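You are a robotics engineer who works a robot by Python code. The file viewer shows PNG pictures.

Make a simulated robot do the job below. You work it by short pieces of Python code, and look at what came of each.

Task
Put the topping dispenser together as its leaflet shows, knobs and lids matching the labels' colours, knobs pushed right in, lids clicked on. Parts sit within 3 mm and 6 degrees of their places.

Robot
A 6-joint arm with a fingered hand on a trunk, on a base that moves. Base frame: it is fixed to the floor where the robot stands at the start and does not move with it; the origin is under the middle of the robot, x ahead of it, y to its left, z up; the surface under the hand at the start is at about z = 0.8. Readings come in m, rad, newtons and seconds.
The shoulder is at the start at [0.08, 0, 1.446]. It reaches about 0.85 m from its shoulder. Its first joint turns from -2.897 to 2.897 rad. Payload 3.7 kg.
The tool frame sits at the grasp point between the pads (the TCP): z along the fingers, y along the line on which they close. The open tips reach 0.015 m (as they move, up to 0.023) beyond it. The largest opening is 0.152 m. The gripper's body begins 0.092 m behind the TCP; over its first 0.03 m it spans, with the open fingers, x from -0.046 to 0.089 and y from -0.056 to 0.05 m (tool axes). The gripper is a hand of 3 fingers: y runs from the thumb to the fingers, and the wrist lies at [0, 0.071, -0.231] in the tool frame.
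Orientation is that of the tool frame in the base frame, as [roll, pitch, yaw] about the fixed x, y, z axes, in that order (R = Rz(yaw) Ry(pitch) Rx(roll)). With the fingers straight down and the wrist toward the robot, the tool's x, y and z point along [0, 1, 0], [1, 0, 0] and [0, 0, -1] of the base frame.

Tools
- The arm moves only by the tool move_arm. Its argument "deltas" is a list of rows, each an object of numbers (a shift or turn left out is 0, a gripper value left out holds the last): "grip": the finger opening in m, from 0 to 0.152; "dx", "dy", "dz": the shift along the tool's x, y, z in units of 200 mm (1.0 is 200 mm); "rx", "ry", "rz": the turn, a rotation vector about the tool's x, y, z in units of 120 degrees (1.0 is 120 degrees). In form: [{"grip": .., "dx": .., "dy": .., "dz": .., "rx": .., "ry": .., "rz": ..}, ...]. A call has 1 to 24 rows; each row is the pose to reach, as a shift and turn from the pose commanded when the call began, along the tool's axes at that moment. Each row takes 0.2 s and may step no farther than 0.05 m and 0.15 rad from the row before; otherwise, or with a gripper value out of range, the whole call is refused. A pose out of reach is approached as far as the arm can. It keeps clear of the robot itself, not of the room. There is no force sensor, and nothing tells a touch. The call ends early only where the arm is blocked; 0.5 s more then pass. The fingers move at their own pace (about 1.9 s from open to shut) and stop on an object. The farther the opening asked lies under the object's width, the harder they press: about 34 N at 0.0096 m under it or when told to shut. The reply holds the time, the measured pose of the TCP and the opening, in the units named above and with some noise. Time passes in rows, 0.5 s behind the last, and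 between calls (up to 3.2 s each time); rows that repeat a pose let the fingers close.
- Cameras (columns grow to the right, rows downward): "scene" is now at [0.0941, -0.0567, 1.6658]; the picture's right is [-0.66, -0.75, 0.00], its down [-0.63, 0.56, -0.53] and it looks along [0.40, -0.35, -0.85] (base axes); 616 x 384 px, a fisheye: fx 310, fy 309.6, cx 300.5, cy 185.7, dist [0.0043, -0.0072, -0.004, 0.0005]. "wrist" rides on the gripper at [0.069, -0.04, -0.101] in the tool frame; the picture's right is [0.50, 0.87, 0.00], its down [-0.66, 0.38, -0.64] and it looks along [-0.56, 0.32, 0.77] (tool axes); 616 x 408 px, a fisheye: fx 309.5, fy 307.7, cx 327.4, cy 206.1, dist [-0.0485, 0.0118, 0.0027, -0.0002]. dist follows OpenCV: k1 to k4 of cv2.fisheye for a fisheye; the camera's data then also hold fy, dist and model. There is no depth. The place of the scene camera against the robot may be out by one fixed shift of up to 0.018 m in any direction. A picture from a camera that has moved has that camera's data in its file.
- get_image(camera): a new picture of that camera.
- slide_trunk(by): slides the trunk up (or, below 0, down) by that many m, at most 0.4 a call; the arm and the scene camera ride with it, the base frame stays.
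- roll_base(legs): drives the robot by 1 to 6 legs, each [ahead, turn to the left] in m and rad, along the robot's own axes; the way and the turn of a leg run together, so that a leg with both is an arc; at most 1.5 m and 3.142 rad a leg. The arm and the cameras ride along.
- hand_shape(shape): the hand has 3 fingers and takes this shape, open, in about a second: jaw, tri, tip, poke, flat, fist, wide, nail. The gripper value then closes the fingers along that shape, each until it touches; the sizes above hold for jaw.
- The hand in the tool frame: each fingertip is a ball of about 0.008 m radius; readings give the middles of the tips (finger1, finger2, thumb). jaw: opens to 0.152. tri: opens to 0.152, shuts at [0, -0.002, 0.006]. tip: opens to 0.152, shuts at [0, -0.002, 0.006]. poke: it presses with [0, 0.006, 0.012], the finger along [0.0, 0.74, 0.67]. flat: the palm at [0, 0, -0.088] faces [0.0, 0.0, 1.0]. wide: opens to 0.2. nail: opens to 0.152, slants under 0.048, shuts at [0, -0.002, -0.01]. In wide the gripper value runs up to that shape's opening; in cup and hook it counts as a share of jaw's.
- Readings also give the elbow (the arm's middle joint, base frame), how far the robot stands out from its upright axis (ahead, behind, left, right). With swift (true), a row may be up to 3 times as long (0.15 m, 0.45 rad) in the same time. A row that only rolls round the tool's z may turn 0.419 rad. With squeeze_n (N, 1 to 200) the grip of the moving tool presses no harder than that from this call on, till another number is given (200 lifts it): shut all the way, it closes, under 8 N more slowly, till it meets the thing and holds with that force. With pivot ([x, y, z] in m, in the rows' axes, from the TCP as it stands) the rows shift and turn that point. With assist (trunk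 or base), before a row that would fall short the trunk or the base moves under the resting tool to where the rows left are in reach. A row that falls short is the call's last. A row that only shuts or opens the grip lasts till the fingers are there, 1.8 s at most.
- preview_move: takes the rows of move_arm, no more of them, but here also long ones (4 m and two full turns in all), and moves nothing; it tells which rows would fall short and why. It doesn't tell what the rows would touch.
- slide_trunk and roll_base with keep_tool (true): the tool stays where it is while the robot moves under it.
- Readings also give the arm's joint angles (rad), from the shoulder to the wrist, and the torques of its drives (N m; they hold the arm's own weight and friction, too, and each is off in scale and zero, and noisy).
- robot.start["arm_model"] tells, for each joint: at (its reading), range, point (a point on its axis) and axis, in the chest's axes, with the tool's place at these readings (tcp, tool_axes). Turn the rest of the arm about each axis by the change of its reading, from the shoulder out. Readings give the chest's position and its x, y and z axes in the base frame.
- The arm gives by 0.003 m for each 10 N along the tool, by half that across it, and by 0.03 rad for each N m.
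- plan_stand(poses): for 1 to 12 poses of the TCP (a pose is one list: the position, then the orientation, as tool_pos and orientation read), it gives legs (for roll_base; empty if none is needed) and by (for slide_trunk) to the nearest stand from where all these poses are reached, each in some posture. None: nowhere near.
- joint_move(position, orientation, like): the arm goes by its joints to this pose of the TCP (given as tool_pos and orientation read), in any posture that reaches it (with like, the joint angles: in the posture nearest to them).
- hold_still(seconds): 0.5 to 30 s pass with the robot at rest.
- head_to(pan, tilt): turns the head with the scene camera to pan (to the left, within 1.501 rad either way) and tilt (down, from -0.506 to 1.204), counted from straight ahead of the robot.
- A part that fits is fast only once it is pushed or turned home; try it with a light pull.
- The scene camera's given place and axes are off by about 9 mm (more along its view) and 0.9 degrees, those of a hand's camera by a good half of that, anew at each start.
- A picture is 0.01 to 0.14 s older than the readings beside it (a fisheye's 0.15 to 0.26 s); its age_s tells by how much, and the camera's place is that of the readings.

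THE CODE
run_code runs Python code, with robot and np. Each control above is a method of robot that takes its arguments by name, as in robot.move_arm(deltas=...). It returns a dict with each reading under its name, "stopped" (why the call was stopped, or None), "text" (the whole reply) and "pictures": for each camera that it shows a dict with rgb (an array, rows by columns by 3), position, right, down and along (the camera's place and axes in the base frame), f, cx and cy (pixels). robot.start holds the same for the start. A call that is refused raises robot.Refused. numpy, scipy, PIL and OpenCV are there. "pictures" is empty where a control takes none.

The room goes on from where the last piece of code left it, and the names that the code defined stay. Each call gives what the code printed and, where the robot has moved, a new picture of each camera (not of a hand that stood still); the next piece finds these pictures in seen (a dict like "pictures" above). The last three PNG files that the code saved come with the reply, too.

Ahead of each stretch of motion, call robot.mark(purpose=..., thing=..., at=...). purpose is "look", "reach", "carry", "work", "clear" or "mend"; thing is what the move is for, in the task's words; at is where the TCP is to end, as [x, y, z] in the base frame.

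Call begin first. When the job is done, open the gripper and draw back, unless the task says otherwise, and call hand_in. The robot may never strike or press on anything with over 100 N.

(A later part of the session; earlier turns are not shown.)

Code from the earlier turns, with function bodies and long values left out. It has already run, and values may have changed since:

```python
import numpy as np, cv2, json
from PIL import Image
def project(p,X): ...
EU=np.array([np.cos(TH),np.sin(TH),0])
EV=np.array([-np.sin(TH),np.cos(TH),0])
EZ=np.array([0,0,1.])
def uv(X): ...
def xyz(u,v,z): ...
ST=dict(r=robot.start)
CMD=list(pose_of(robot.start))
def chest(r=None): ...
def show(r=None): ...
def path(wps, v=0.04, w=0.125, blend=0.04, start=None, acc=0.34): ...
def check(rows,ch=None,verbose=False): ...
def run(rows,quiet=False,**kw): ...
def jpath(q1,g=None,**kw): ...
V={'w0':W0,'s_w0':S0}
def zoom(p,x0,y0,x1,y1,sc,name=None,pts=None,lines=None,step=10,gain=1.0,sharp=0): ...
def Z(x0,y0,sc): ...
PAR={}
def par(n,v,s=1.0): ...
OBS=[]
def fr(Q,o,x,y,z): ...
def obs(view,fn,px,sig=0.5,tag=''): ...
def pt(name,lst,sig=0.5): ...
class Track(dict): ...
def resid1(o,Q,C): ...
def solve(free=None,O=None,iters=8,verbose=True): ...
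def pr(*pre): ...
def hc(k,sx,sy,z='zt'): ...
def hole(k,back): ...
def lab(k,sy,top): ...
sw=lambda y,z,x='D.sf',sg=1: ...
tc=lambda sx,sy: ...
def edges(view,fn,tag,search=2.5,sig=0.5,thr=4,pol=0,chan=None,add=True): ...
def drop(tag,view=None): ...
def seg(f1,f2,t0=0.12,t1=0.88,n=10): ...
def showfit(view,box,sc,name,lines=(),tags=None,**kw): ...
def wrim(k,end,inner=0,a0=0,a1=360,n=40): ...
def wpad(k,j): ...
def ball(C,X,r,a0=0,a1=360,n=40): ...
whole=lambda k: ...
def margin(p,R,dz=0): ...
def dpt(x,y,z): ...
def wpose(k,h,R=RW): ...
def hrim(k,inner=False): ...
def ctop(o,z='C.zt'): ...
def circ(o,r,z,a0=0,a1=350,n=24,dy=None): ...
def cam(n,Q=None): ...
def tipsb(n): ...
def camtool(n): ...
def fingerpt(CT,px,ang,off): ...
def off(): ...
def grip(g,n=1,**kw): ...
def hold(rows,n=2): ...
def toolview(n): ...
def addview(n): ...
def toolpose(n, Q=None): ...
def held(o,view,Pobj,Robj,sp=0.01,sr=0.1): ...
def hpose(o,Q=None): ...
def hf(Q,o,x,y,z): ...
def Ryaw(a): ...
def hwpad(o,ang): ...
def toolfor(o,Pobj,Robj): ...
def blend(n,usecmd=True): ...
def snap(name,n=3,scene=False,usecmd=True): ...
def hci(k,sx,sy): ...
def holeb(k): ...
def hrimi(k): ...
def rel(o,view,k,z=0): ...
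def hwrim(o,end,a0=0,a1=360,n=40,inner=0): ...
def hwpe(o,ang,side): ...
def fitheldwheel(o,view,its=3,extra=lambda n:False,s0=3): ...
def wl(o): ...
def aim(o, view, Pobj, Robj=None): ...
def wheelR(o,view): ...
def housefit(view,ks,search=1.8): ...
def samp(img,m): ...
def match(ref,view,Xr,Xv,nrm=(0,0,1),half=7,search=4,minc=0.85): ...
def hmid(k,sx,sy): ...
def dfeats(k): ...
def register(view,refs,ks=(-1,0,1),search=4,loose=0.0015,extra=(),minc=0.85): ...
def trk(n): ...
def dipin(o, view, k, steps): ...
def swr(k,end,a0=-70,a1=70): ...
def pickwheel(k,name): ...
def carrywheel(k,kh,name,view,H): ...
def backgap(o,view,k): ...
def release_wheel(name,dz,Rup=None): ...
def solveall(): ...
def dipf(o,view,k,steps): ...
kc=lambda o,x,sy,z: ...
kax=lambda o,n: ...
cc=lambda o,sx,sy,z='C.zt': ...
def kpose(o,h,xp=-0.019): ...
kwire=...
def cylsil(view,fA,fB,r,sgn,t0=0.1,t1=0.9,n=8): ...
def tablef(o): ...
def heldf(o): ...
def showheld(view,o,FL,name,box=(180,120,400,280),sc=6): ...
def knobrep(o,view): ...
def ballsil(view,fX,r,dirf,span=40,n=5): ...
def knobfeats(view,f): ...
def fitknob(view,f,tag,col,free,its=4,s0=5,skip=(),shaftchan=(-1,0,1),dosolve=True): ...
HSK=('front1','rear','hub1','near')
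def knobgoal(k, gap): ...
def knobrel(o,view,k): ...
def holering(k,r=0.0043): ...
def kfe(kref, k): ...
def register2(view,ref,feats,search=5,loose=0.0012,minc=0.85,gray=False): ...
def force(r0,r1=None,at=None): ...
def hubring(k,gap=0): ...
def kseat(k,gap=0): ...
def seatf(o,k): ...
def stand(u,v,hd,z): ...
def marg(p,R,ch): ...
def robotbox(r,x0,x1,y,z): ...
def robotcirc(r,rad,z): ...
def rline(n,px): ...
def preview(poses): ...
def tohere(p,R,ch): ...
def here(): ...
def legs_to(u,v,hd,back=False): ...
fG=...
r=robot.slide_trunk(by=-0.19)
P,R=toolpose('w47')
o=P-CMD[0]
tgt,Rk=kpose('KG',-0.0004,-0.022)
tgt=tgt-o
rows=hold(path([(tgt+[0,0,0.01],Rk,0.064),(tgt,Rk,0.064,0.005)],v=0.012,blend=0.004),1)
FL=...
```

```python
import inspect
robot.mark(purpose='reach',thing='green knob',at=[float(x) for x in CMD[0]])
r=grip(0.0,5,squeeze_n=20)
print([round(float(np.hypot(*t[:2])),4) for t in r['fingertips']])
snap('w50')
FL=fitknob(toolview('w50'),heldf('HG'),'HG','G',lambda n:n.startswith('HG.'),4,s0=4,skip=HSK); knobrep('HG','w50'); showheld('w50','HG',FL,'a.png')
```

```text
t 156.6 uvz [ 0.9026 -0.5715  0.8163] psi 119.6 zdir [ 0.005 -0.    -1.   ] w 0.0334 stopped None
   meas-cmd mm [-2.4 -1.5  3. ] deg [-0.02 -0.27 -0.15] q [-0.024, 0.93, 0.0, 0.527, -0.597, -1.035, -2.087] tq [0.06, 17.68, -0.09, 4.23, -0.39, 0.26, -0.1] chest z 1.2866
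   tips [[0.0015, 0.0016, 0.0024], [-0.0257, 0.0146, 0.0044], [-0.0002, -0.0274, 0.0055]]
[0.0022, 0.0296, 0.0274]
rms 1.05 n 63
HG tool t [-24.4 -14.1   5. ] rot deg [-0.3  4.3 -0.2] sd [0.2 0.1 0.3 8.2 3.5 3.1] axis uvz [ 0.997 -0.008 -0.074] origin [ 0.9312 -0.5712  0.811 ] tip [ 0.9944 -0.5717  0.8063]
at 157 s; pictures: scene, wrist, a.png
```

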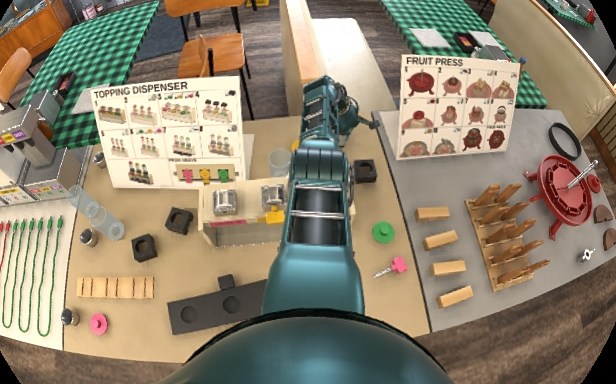

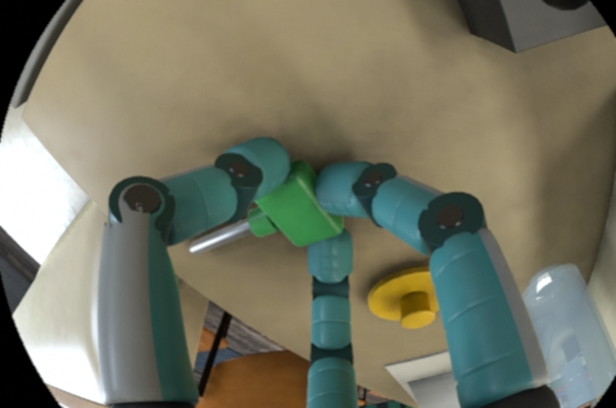

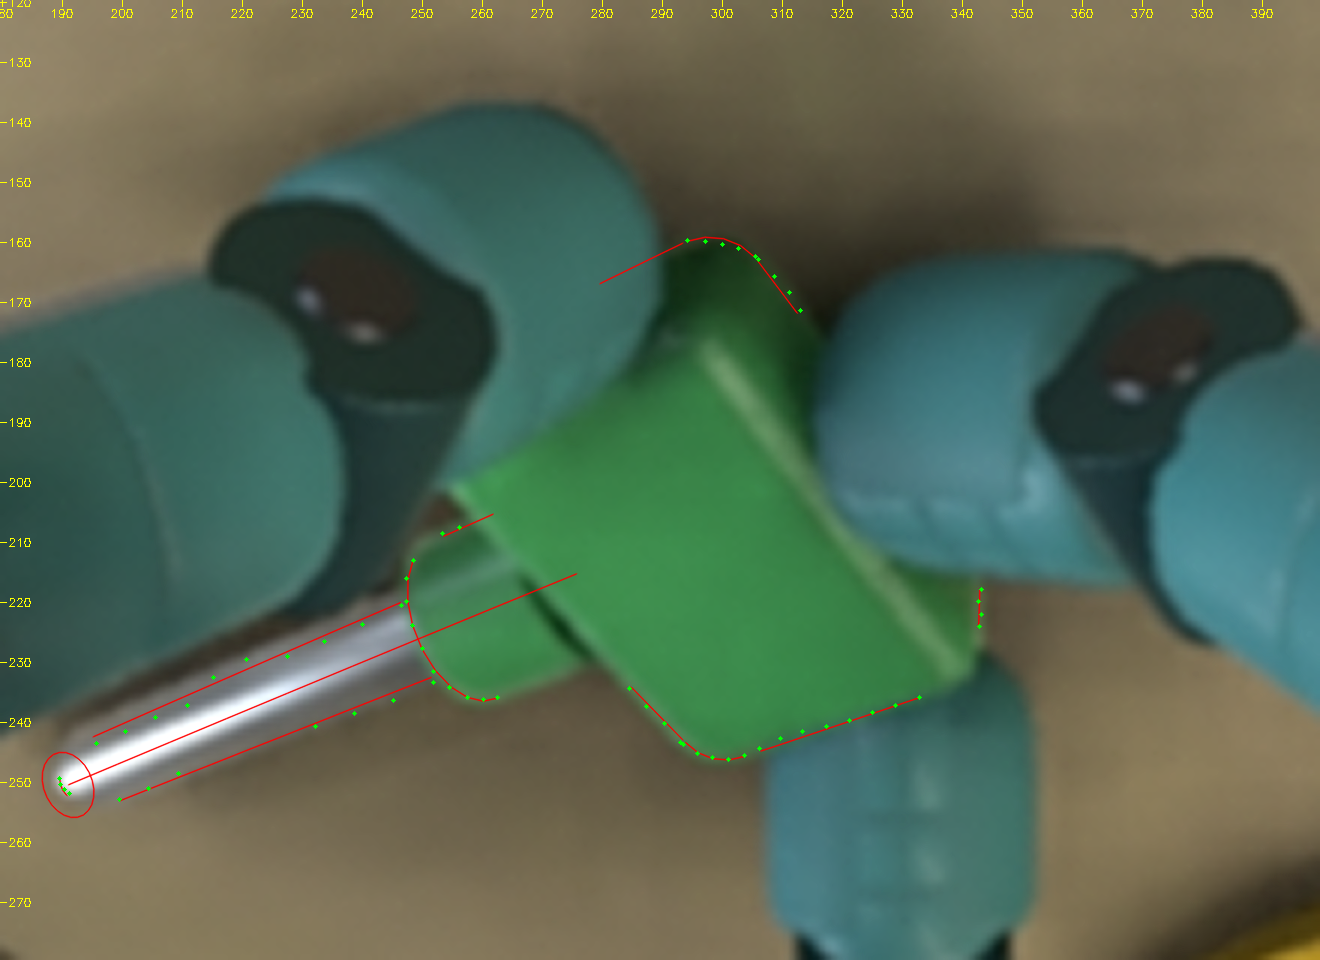

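```python
tgt,Rk=toolfor('HG',knobgoal(-1,0.010),Ryaw(PAR['D.a']))
robot.mark(purpose='carry',thing='green knob',at=[float(x) for x in tgt])
rows=path([(CMD[0]+EZ*0.04,None,None,0.016)])
check(rows)
r=run(hold(rows,1))
print([round(float(np.hypot(*t[:2])),4) for t in r['fingertips']])
snap('w51')
FL=fitknob(toolview('w51'),heldf('HG'),'HG','G',lambda n:n.startswith('HG.'),4,s0=4,skip=HSK); knobrep('HG','w51'); showheld('w51','HG',FL,'a.png')
```

```text
rows 6 min margin 0.17 max joint step 0.12 lowest elbow 1.11 end q [-0.03  0.92  0.7  -0.55 -1.17 -2.19]
t 158.1 uvz [ 0.9032 -0.5712  0.8551] psi 119.6 zdir [-0.002  0.001 -1.   ] w 0.0334 stopped None
   meas-cmd mm [-1.8 -1.2  1.8] deg [ 0.05  0.09 -0.15] q [-0.026, 0.902, 0.0, 0.744, -0.546, -1.201, -2.204] tq [-0.05, 18.26, -0.25, 4.1, -0.52, 0.31, -0.07] chest z 1.2866
   tips [[0.0015, 0.0016, 0.0024], [-0.0257, 0.0146, 0.0044], [-0.0002, -0.0274, 0.0055]]
[0.0022, 0.0296, 0.0274]
rms 0.78 n 67
HG tool t [-24.8 -13.9   6. ] rot deg [-1.   5.7 -0.8] sd [0.2 0.1 0.3 7.5 3.4 2.7] axis uvz [ 0.994 -0.018 -0.107] origin [ 0.9327 -0.5705  0.849 ] tip [ 0.9957 -0.5716  0.8422]
at 158 s; pictures: scene, wrist, a.png
```

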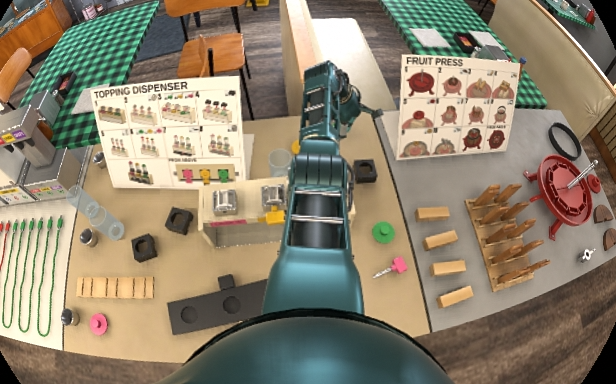

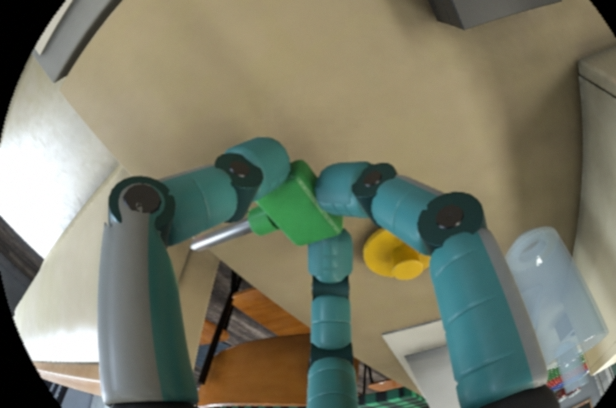

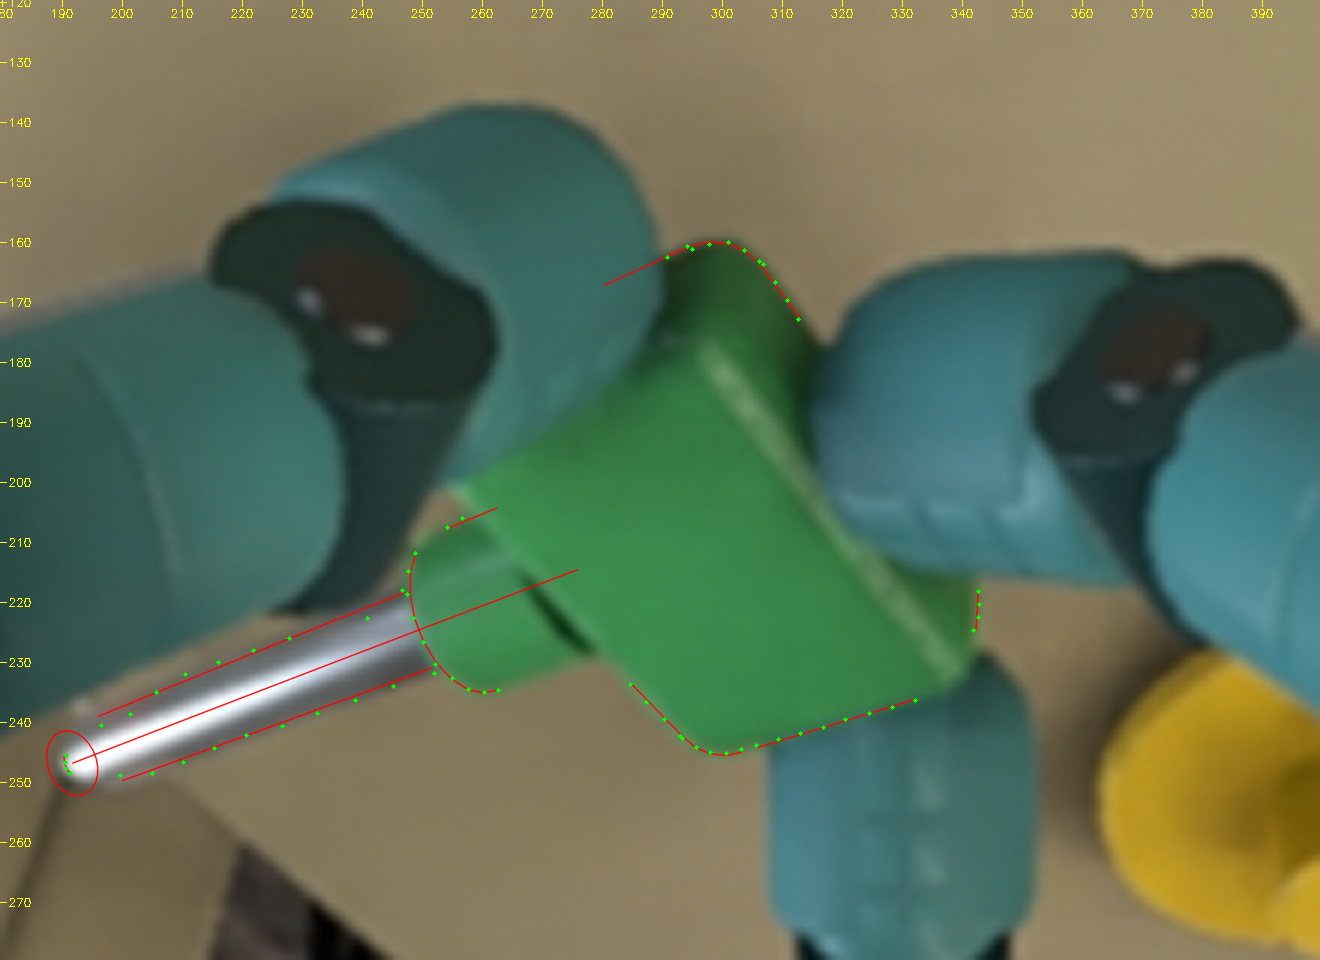

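```python
tgt,Rk=toolfor('HG',knobgoal(-1,0.010),Ryaw(PAR['D.a']))
tgt2,_=toolfor('HG',knobgoal(-1,-0.056),Ryaw(PAR['D.a']))
c_,A_=chest()
for dz in (0.10,0.14,0.19):
    ch=(c_+[0,0,dz],A_)
    print(dz,marg(tgt,Rk,ch),marg(tgt2,Rk,ch),marg(tgt+EZ*0.05,Rk,ch))
ch=(c_+[0,0,0.19],A_)
st=(CMD[0]+EZ*0.19,CMD[1],0.0)
rows=path([(xyz(0.60,-0.53,1.03),Rk),(tgt+EZ*0.03-EU*0.01,Rk),(tgt,Rk,None,0.02)],v=0.045,blend=[0.06,0.02],start=st)
check(rows,ch,False); print(uv(tgt))
```

```text
0.1 0.1 0.27 -0.04
0.14 0.22 0.39 0.07
0.19 0.4 0.55 0.22
rows 14 min margin 0.25 max joint step 0.25 lowest elbow 1.13 end q [-0.04 -0.37  2.17 -0.5  -1.25 -2.23]
[ 0.5558 -0.489   0.9453]
at 158 s; pictures: none, as the robot has not moved
```

```python
robot.mark(purpose='carry',thing='green knob',at=[float(x) for x in tgt])
r=robot.slide_trunk(by=0.19); z0=ST['r']['chest position'][2]; ST['r']=r; CMD[0]=CMD[0]+EZ*(r['chest position'][2]-z0); show()
rows=path([(xyz(0.60,-0.53,1.03),Rk),(tgt+EZ*0.03-EU*0.012,Rk),(tgt-EU*0.002,Rk,None,0.02)],v=0.045,blend=[0.06,0.02])
assert check(rows)
r=run(hold(rows,2))
snap('w52')
FL=fitknob(toolview('w52'),heldf('HG'),'HG','G',lambda n:n.startswith('HG.'),4,s0=4,skip=HSK); knobrep('HG','w52'); showheld('w52','HG',FL,'a.png')
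register2('w52','w31',kfe(0,-1)); trk('w52'); knobrel('HG','w52',-1)
showfit('w52',(120,130,340,300),6,'b.png',[holering(-1),seg(hc(-1,-1,-1),hc(-1,-1,1),0,1),seg(hc(-1,-1,-1,'zd'),hc(-1,-1,1,'zd'),0,1)],sharp=0.4,gain=1.3)
```

```text
t 161.1 uvz [ 0.9031 -0.5722  1.0466] psi 119.6 zdir [-0.002  0.001 -1.   ] w 0.0327 stopped None
   meas-cmd mm [-1.9 -2.1  5. ] deg [ 0.05  0.09 -0.15] q [-0.026, 0.902, 0.0, 0.747, -0.546, -1.203, -2.206] tq [0.04, 17.56, -0.28, 5.03, -0.5, 0.23, -0.14] chest z 1.4749
   tips [[0.0023, 0.0011, 0.0044], [-0.0257, 0.0146, 0.0044], [-0.0002, -0.0274, 0.0055]]
rows 14 min margin 0.24 max joint step 0.25 lowest elbow 1.13 end q [-0.04 -0.38  2.18 -0.5  -1.26 -2.23]
t 164.8 uvz [ 0.5538 -0.487   0.9504] psi 119.3 zdir [ 0.106  0.016 -0.994] w 0.0329 stopped None
   meas-cmd mm [0.  2.1 5.1] deg [ 0.02  0.   -0.74] q [-0.054, -0.374, 0.0, 2.204, -0.511, -1.288, -2.22] tq [0.44, 0.39, -0.3, 4.6, -0.43, 0.52, -0.05] chest z 1.4749
   tips [[0.0023, 0.0011, 0.0044], [-0.0257, 0.0146, 0.0044], [-0.0002, -0.0274, 0.0055]]
rms 1.46 n 54
  off t_w52 HG [1.1 0.7]
  off t_w52 HG [ 0.2 -0.7  2.5  2.5]
HG tool t [-24.8 -14.4   5.5] rot deg [-2.1  4.8 -2.2] sd [0.3 0.1 0.3 8.  4.  3.7] axis uvz [ 0.999 -0.044  0.016] origin [ 0.5831 -0.4867  0.9487] tip [ 0.6465 -0.4895  0.9497]
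rms 0.35 n 4
w52.t0=0.0(1.0)  w52.r0=-0.1(1.5)  w52.t1=-0.3(0.4)  w52.r1=0.2(1.5)  w52.t2=-0.2(0.6)  w52.r2=-0.1(1.5)
w52 true-cmd [0.36 2.23 5.59] [  1.1   1.1 -11.6]
tip from hole mm [-11.5  -0.8   7.1] roll,pitch,yaw deg [-1.  -0.9 -2.1]
at 165 s; pictures: scene, wrist, a.png, b.png
```

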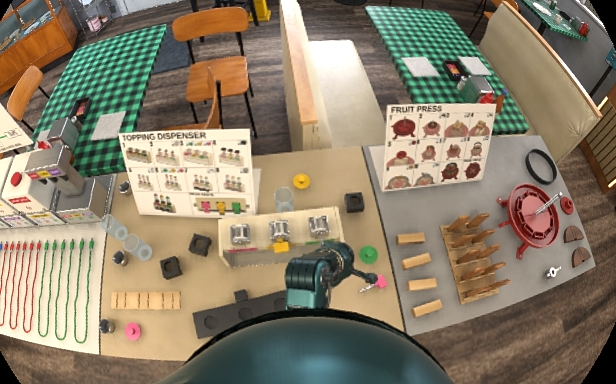

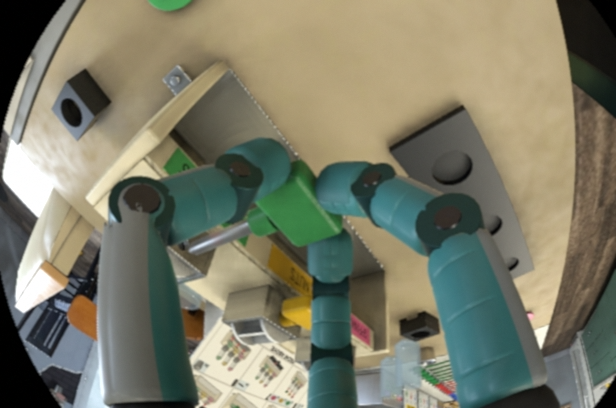

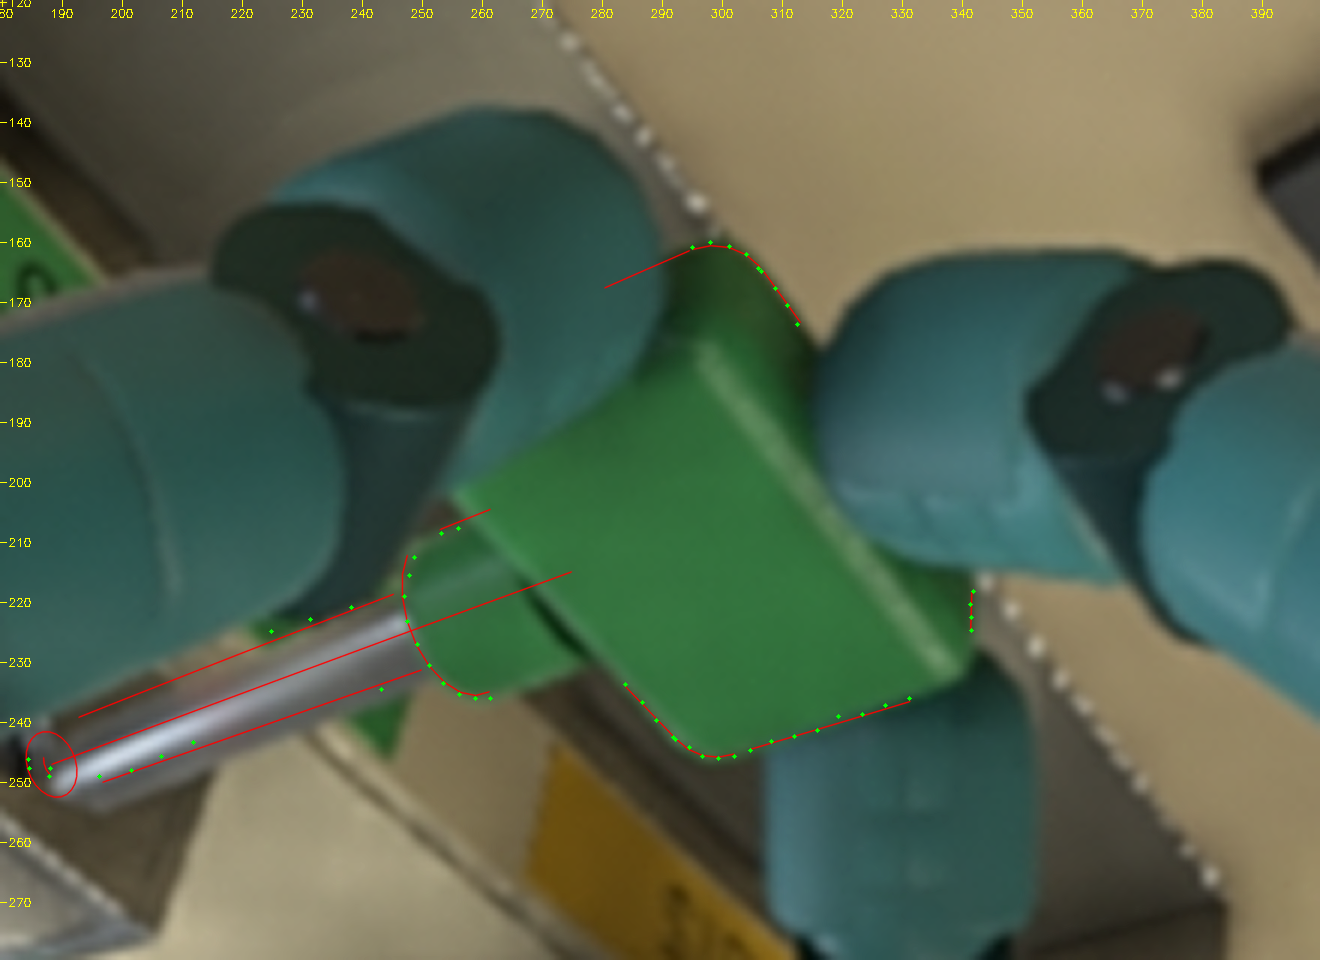

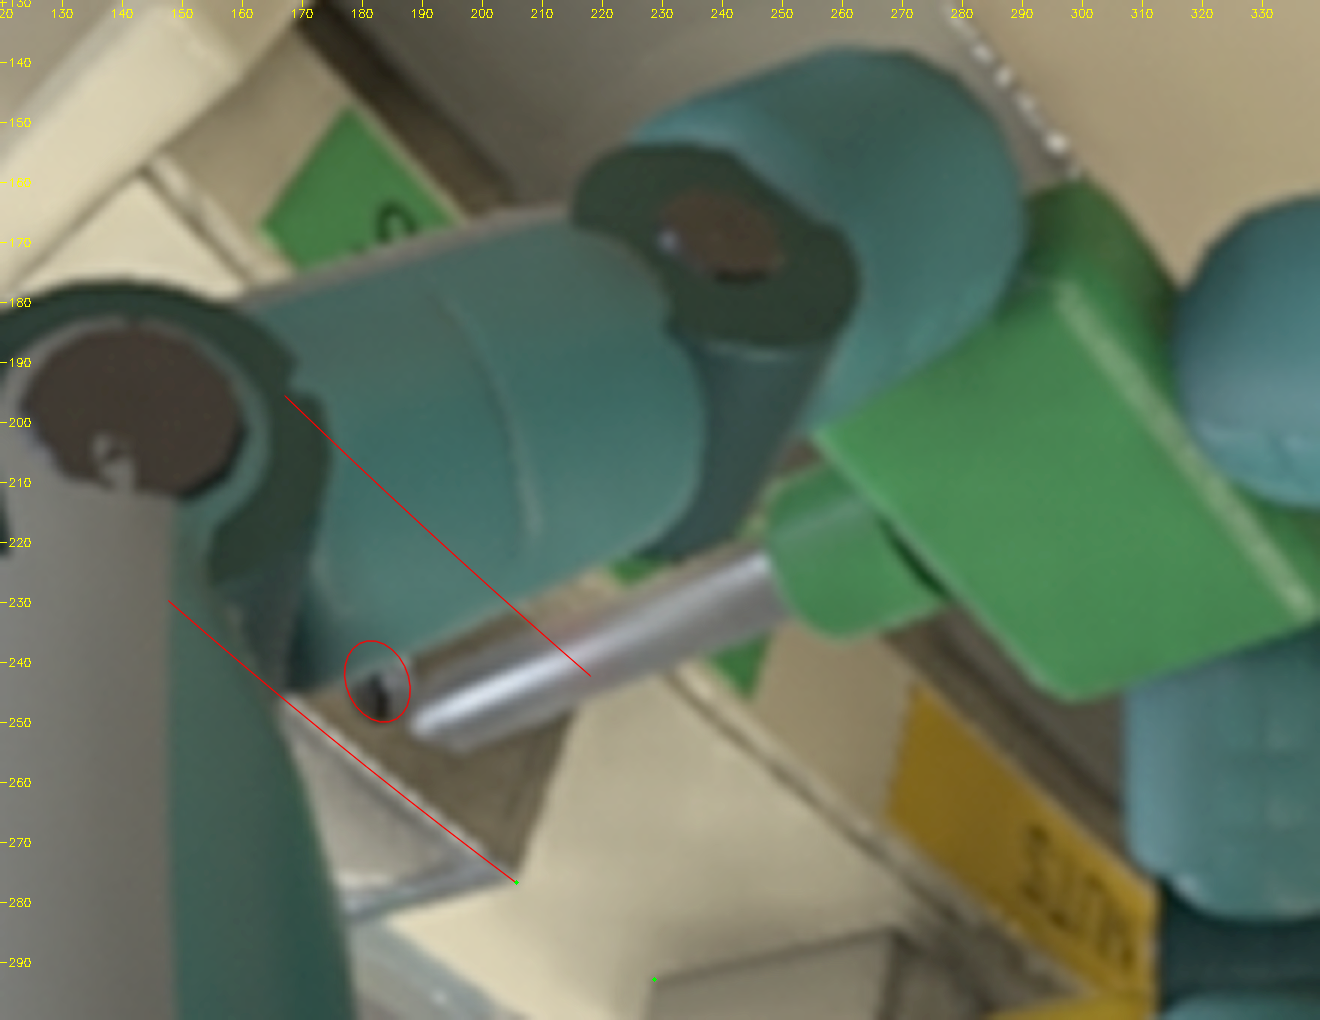

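```python
PAR['HG.r1']=np.radians(4.0); PAR['HG.r2']=np.radians(-0.6); PAR['HG.r0']=np.radians(-1); PAR['HG.t2']=0.0052
FL=fitknob('t_w52',heldf('HG'),'HG','G',lambda n:n.startswith('HG.'),3,s0=2,skip=HSK+('tip',),shaftchan=(-1,0,1)); knobrep('HG','w52'); 
im1=showfit('t_w52',(170,210,270,270),12,None,FL+kwire(lambda x,y,z:hf(PAR,'HG',x,y,z))[3:],tags=['HG'],sharp=0.4,gain=1.3)
im2=zoom(V['w52'],170,210,270,270,12,None,sharp=0.5,gain=1.3)
Image.fromarray(np.vstack([im1,im2])).save('a.png')
knobrel('HG','w52',-1)
```

```text
rms 0.92 n 56
  off t_w52 HG [-0.7 -1.1]
HG tool t [-25.8 -13.9   6.2] rot deg [-0.   2.5 -0.7] sd [ 0.2  0.1  0.3 10.4  7.3  5.8] axis uvz [ 0.998 -0.018  0.056] origin [ 0.5839 -0.486   0.9478] tip [ 0.6472 -0.4872  0.9513]
tip from hole mm [-10.9   1.8   9. ] roll,pitch,yaw deg [ 1.  -3.2 -0.6]
at 165 s; pictures: a.png
```

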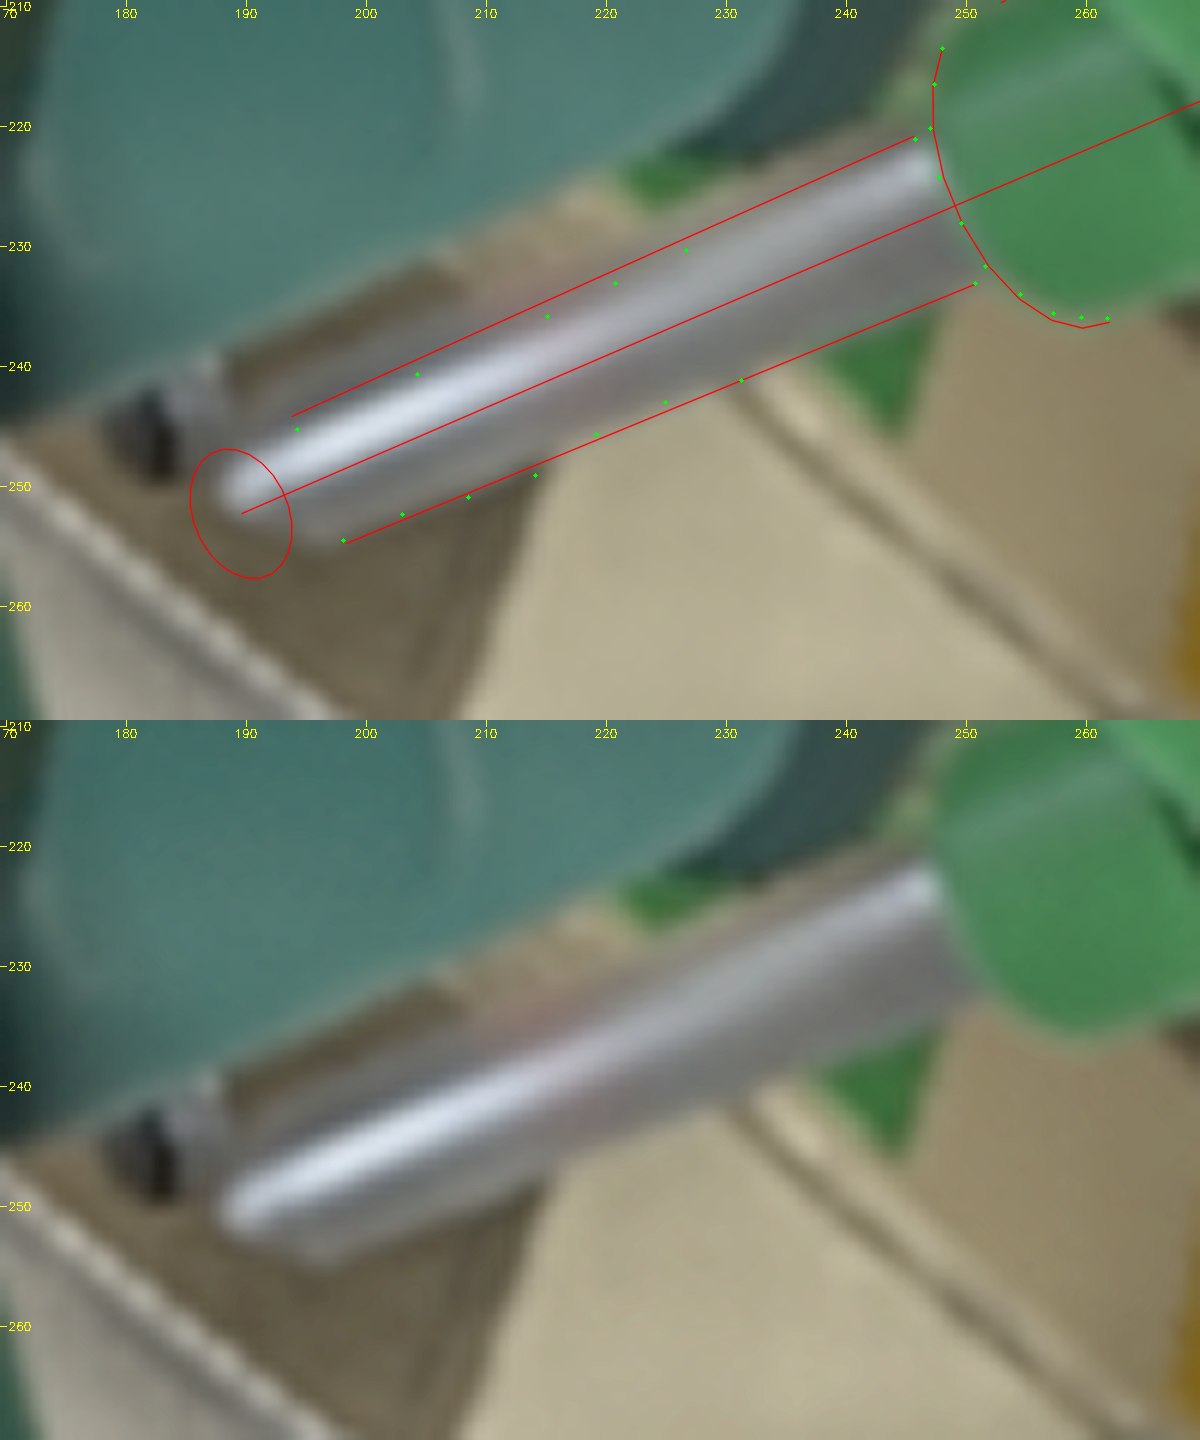

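```python
def manual(view,fn,pxs,tag,sig=0.6):
    # fn: dense curve; pxs: hand-picked points lying on it
    addview(view); q=project(cam(view),fn(PAR)); t=np.gradient(q,axis=0); t/=np.linalg.norm(t,axis=1,keepdims=True)+1e-12; n=np.stack([-t[:,1],t[:,0]],1)
    pxs=np.atleast_2d(np.array(pxs,float)); idx=np.array([np.linalg.norm(q-p,axis=1).argmin() for p in pxs])
    OBS.append(dict(view=view,fn=lambda Q:fn(Q)[idx],px=pxs,n=n[idx],sig=sig,tag=tag))
```

```text
at 165 s; pictures: none, as the robot has not moved
```

```python
def shaftsil(view,f,s): return cylsil(view,lambda Q:f(Q,Q['K.hl'],0.,0.),lambda Q:f(Q,Q['K.L'],0.,0.),lambda Q:Q['K.sr'],s,0.0,1.0,100)
def fitknob2(view,o,col,up,lo,tip):
    f=heldf(o)
    for it in range(3):
        FL=fitknob(view,f,o,col,None,1,s0=2,skip=HSK+('tip','sh1','sh2'),dosolve=False)
        S=[shaftsil(view,f,s) for s in (1,-1)]; S.sort(key=lambda fn:project(cam(view),fn(PAR))[:,1].mean())
        if len(up): manual(view,S[0],up,o)
        if len(lo): manual(view,S[1],lo,o)
        if tip is not None: obs(view,lambda Q:f(Q,Q['K.L'],0.,0.),tip,1.0,o)
        solve(lambda n:n.startswith(o+'.'),[x for x in OBS if x['tag']==o and x['view']==view],verbose=it==2)
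    return FL+S
z_=Z(170,210-60,12)
FL=fitknob2('t_w52','HG','G',[z_(290,1090),z_(470,1015),z_(670,935),z_(900,845)],[z_(330,1265),z_(545,1180),z_(720,1103),z_(880,1045)],z_(228,1212))
knobrep('HG','w52'); knobrel('HG','w52',-1)
showheld('w52','HG',FL,'a.png',box=(170,150,360,270),sc=7)
showfit('w52',(80,40,400,380),4,'b.png',[holering(-1),holering(0)]+[seg(hc(k,-1,-1),hc(k,-1,1),0,1) for k in (-1,0,1)]+[seg(hc(k,-1,1,'zd'),hc(k,-1,1),0,1) for k in (-1,0,1)]+[seg(lab(k,-1,1),lab(k,1,1),0,1) for k in (-1,0,1)]+[seg(lab(k,s,0),lab(k,s,1),0,1) for k in (-1,0,1) for s in (-1,1)],sharp=0.4,gain=1.3)
```

```text
rms 0.97 n 52
  off t_w52 HG [1.8 1.7 0.9 1.3]
HG tool t [-25.4 -14.1   5.9] rot deg [-1.   3.3 -1.4] sd [0.2 0.1 0.3 9.1 6.  4.7] axis uvz [ 0.999 -0.031  0.042] origin [ 0.5836 -0.4864  0.9481] tip [ 0.647  -0.4884  0.9507]
tip from hole mm [-11.1   0.6   8.4] roll,pitch,yaw deg [ 0.  -2.4 -1.3]
at 165 s; pictures: a.png, b.png
```

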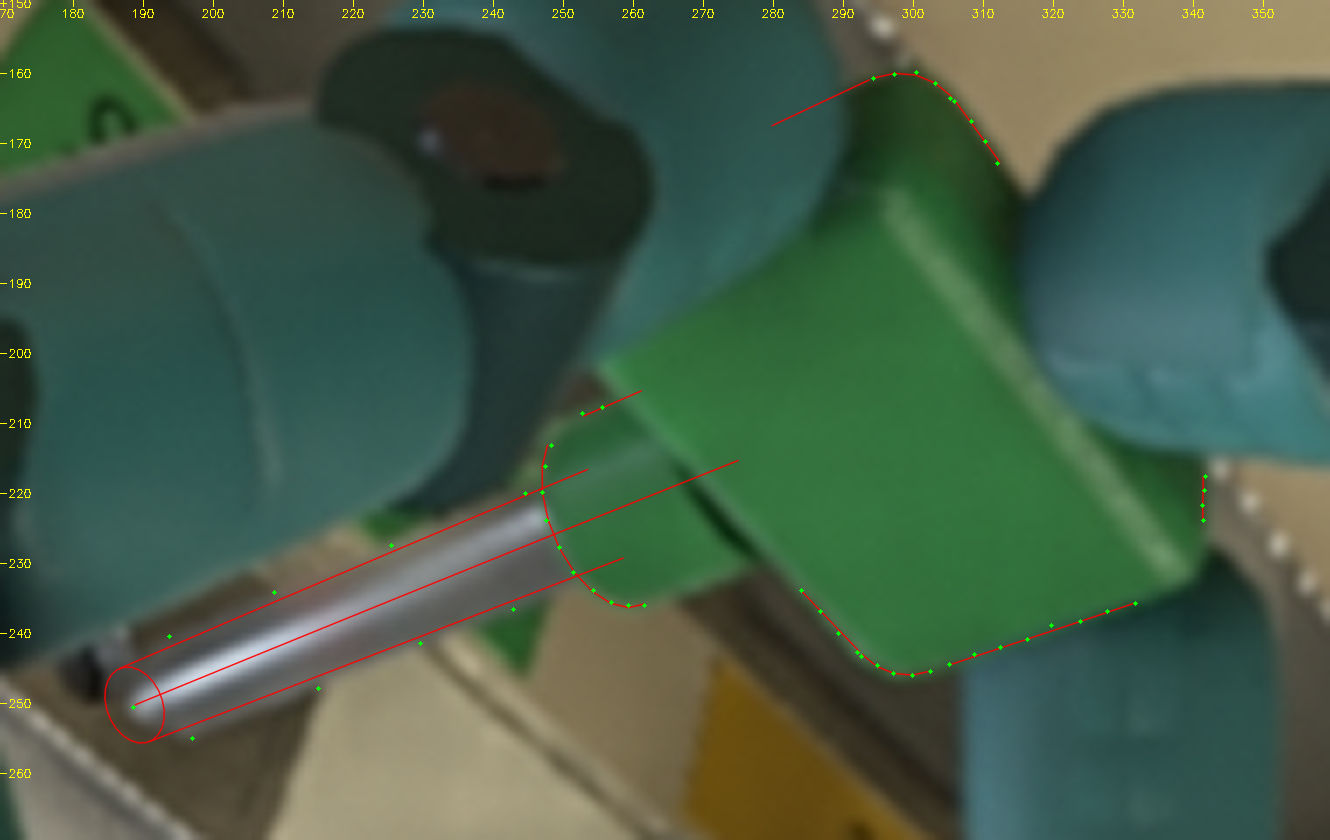

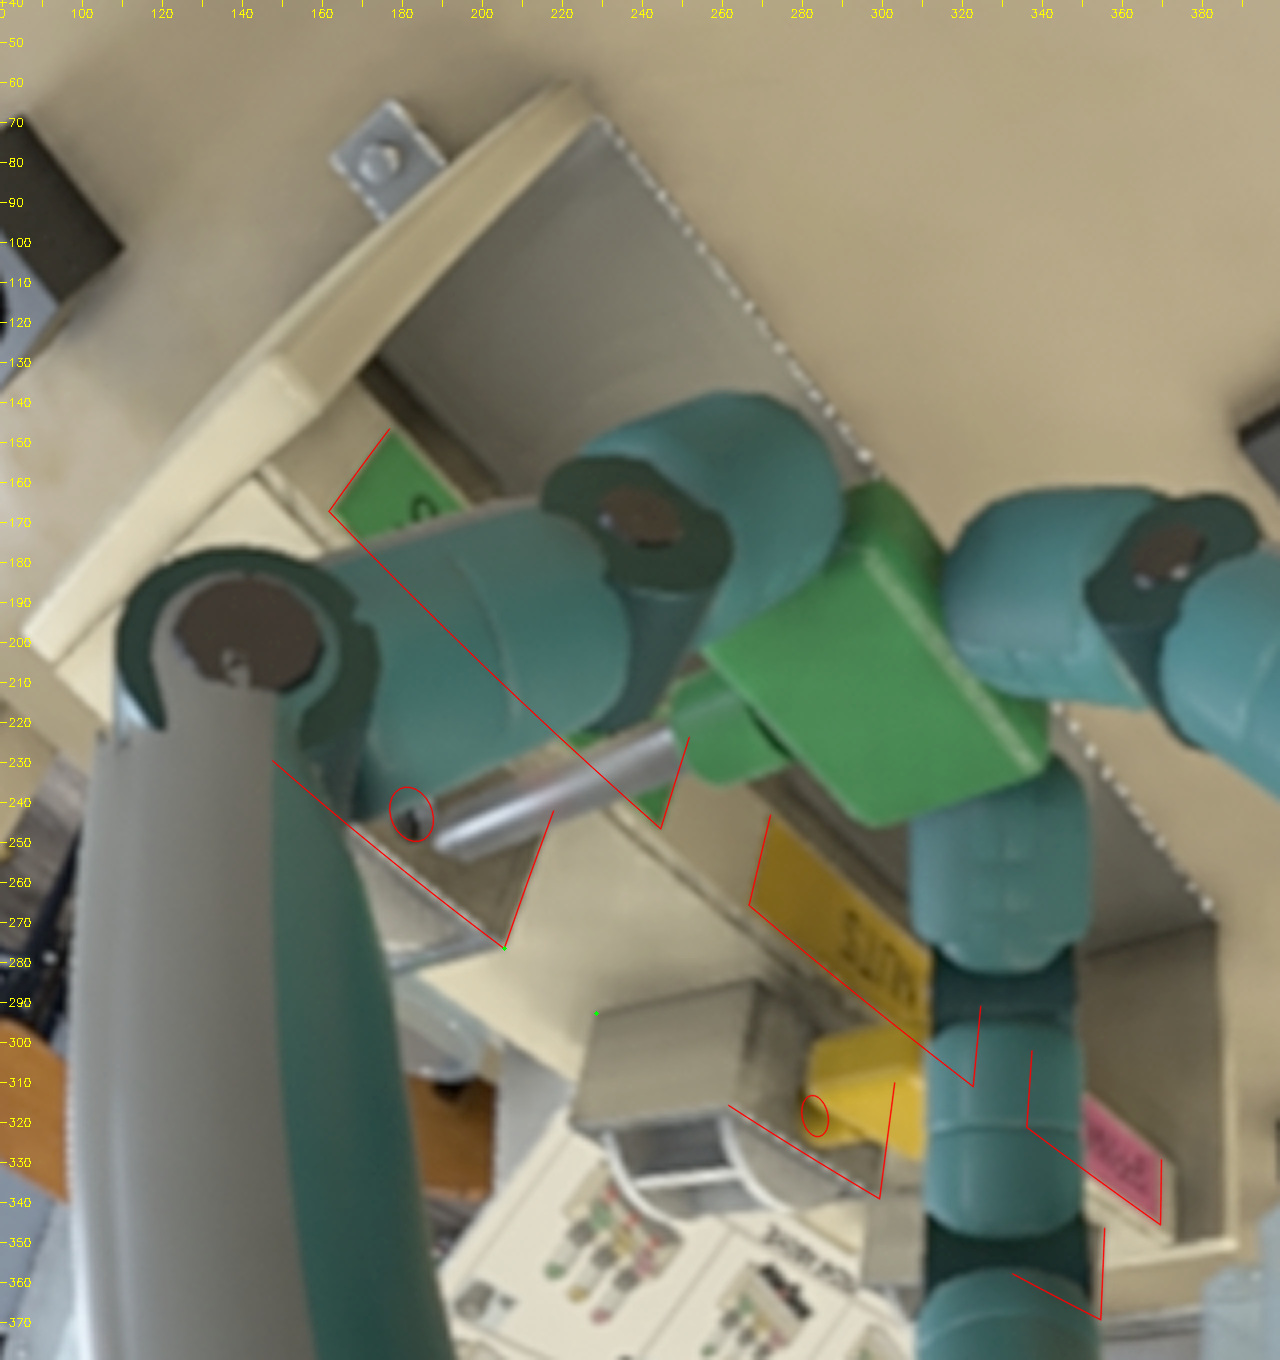

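```python
PAR['HG.r1']=np.radians(3.6)
P_,R_=aim('HG','w52',knobgoal(-1,0.003),Ryaw(PAR['D.a']))
rows=path([(P_,R_,None,0.01)]); check(rows)
r=run(hold(rows,2))
snap('w53',usecmd=False); toolview('w53')
register2('w53','w31',kfe(0,-1)); trk('w53'); knobrel('HG','w53',-1)
im1=showfit('w53',(160,210,270,270),12,None,[holering(-1),seg(hc(-1,-1,-1),hc(-1,-1,1),0,1),seg(hc(-1,-1,1,'zd'),hc(-1,-1,1),0,1)],sharp=0.4,gain=1.3)
im2=showfit('t_w53',(160,210,270,270),12,None,FL,sharp=0.4,gain=1.3)
Image.fromarray(np.vstack([im1,im2])).save('a.png')
```

```text
rows 4 min margin 0.39 max joint step 0.03 lowest elbow 1.14 end q [-0.04 -0.33  2.14 -0.49 -1.28 -2.27]
t 166.0 uvz [ 0.5626 -0.4918  0.9461] psi 121.1 zdir [ 0.072  0.023 -0.997] w 0.0323 stopped None
   meas-cmd mm [0.6 0.  5.4] deg [ 0.3  -0.18 -0.35] q [-0.028, -0.328, 0.0, 2.162, -0.482, -1.295, -2.283] tq [0.07, 1.15, -0.74, 4.93, -0.47, 0.45, -0.02] chest z 1.4749
   tips [[0.0023, 0.0011, 0.0044], [-0.0257, 0.0146, 0.0044], [-0.0002, -0.0274, 0.0055]]
rms 0.49 n 4
w53.t0=-0.5(1.0)  w53.r0=-0.2(1.5)  w53.t1=-0.1(0.4)  w53.r1=0.4(1.5)  w53.t2=-1.4(0.6)  w53.r2=-0.2(1.5)
w53 true-cmd [0.68 0.72 4.9 ] [ 4.9 -2.7 -6.1]
tip from hole mm [-2.7 -1.  -0.3] roll,pitch,yaw deg [ 0.2 -0.2  0.3]
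at 166 s; pictures: scene, wrist, a.png
```

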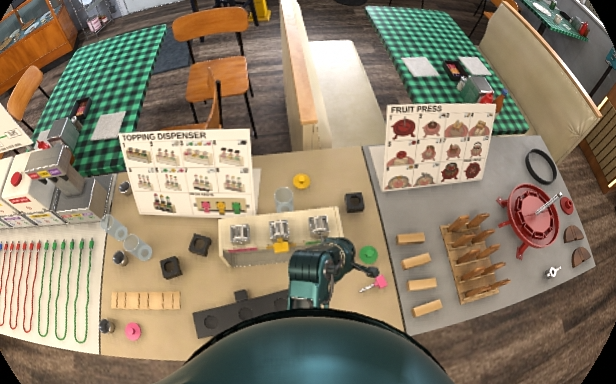

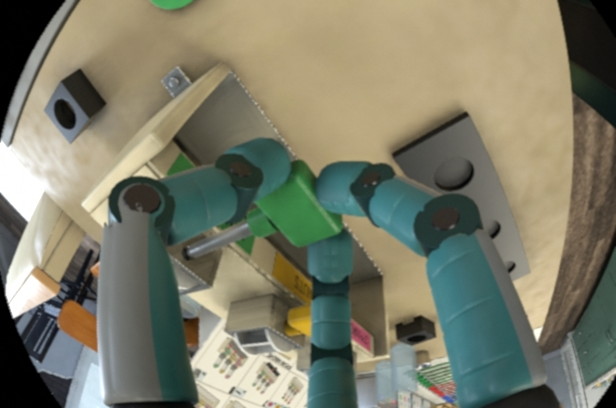

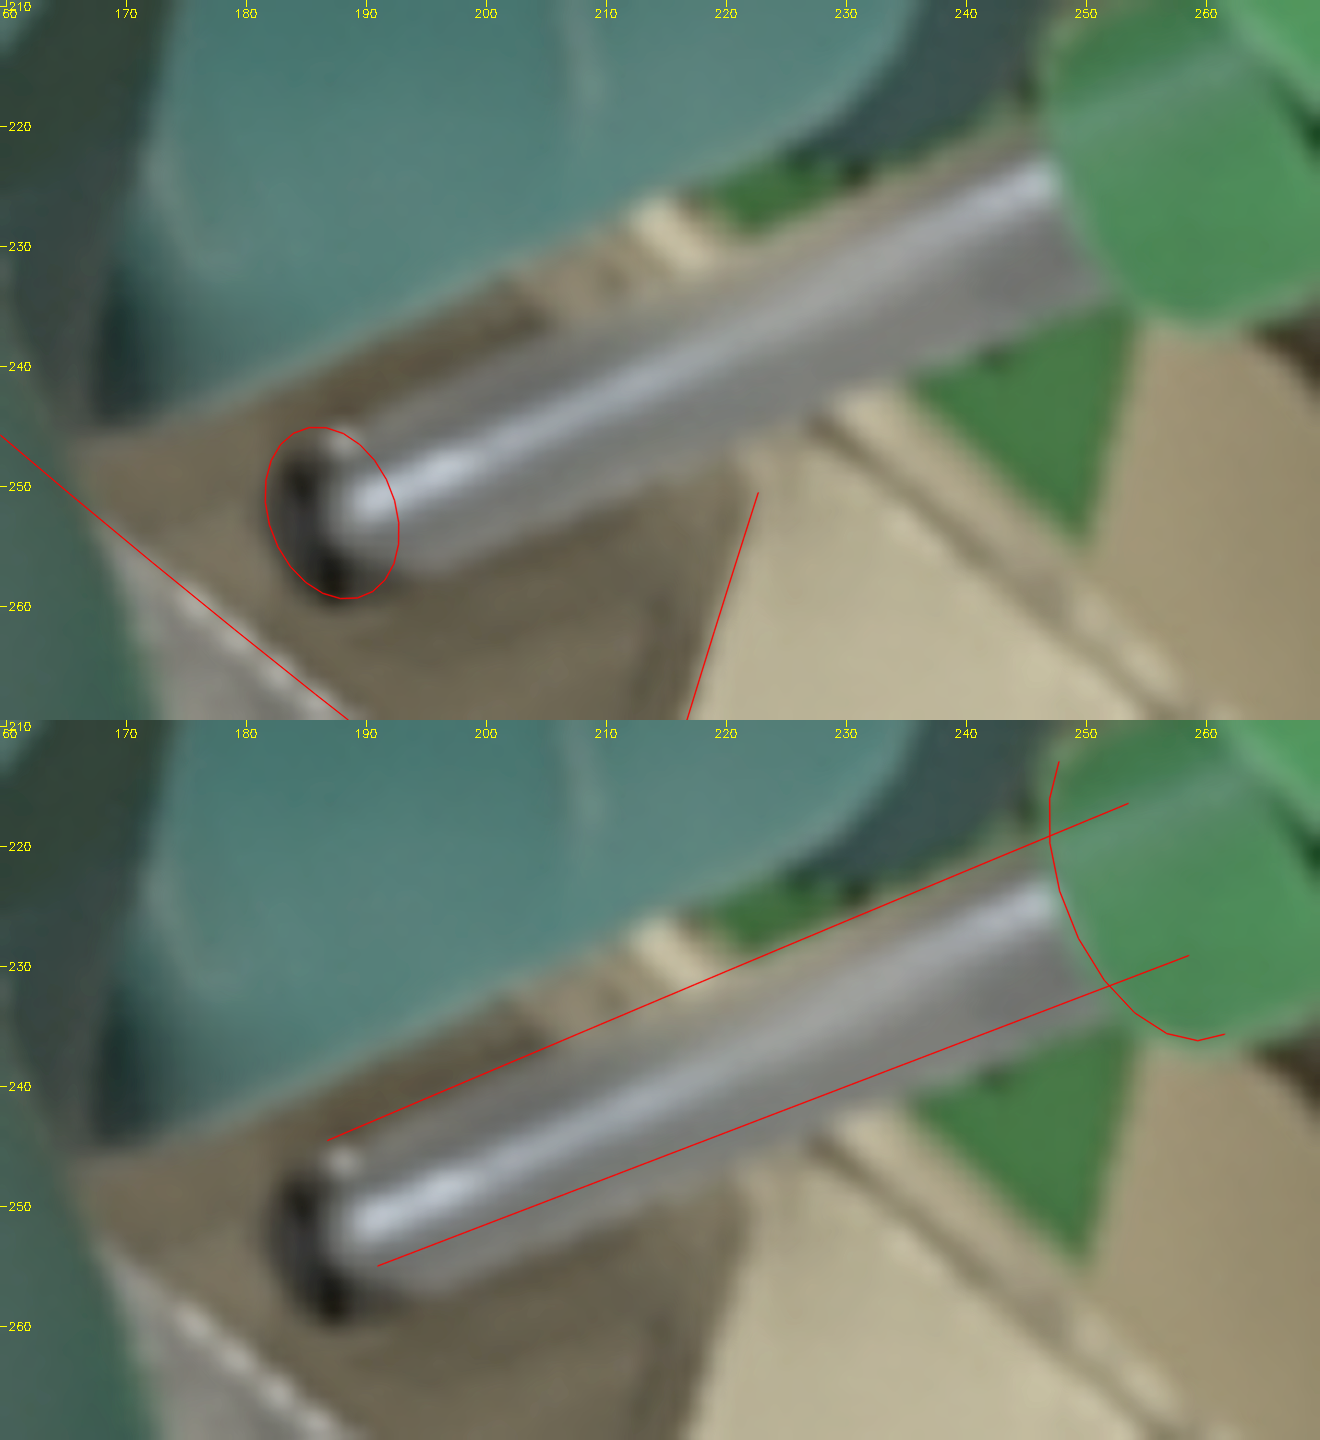

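```python
Rd=Ryaw(PAR['D.a']); r0=ST['r']
robot.mark(purpose='work',thing='green knob',at=[float(x) for x in CMD[0]+Rd[:,0]*0.056])
rows=path([(CMD[0]+Rd[:,0]*0.016+EV*0.0004,None,None,0.005)])
r=run(hold(rows,2)); force(r0)
snap('w54',usecmd=False); toolview('w54')
register2('w54','w31',kfe(0,-1)); trk('w54'); knobrel('HG','w54',-1)
im1=showfit('w54',(160,190,290,290),8,None,[holering(-1),seg(hc(-1,-1,-1),hc(-1,-1,1),0,1),seg(hc(-1,-1,1,'zd'),hc(-1,-1,1),0,1)],sharp=0.4,gain=1.3)
im2=showfit('t_w54',(160,150,355,270),5,None,FL,sharp=0.4,gain=1.3)
Image.fromarray(im1).save('a.png');Image.fromarray(im2).save('b.png')
```

```text
t 168.7 uvz [ 0.5764 -0.491   0.9468] psi 121.2 zdir [ 0.071  0.023 -0.997] w 0.0323 stopped None
   meas-cmd mm [-1.5  0.5  6.1] deg [ 0.27 -0.13 -0.24] q [-0.042, -0.283, 0.0, 2.128, -0.485, -1.311, -2.279] tq [1.27, 2.26, -0.41, 4.61, -0.63, 0.69, -0.05] chest z 1.4749
   tips [[0.0023, 0.0011, 0.0044], [-0.0257, 0.0146, 0.0044], [-0.0002, -0.0274, 0.0055]]
force by the hand (u,v,z) N [ 1.4 -1.9 -1.9]
rms 0.27 n 4
w54.t0=-0.1(1.0)  w54.r0=-0.1(1.5)  w54.t1=-0.6(0.5)  w54.r1=0.3(1.5)  w54.t2=-0.8(0.6)  w54.r2=-0.1(1.5)
w54 true-cmd [-0.52  0.62  5.2 ] [ 5.  -2.6 -4.4]
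tip from hole mm [12.1 -0.5 -0. ] roll,pitch,yaw deg [ 0.2 -0.2  0.4]
at 169 s; pictures: scene, wrist, a.png, b.png
```

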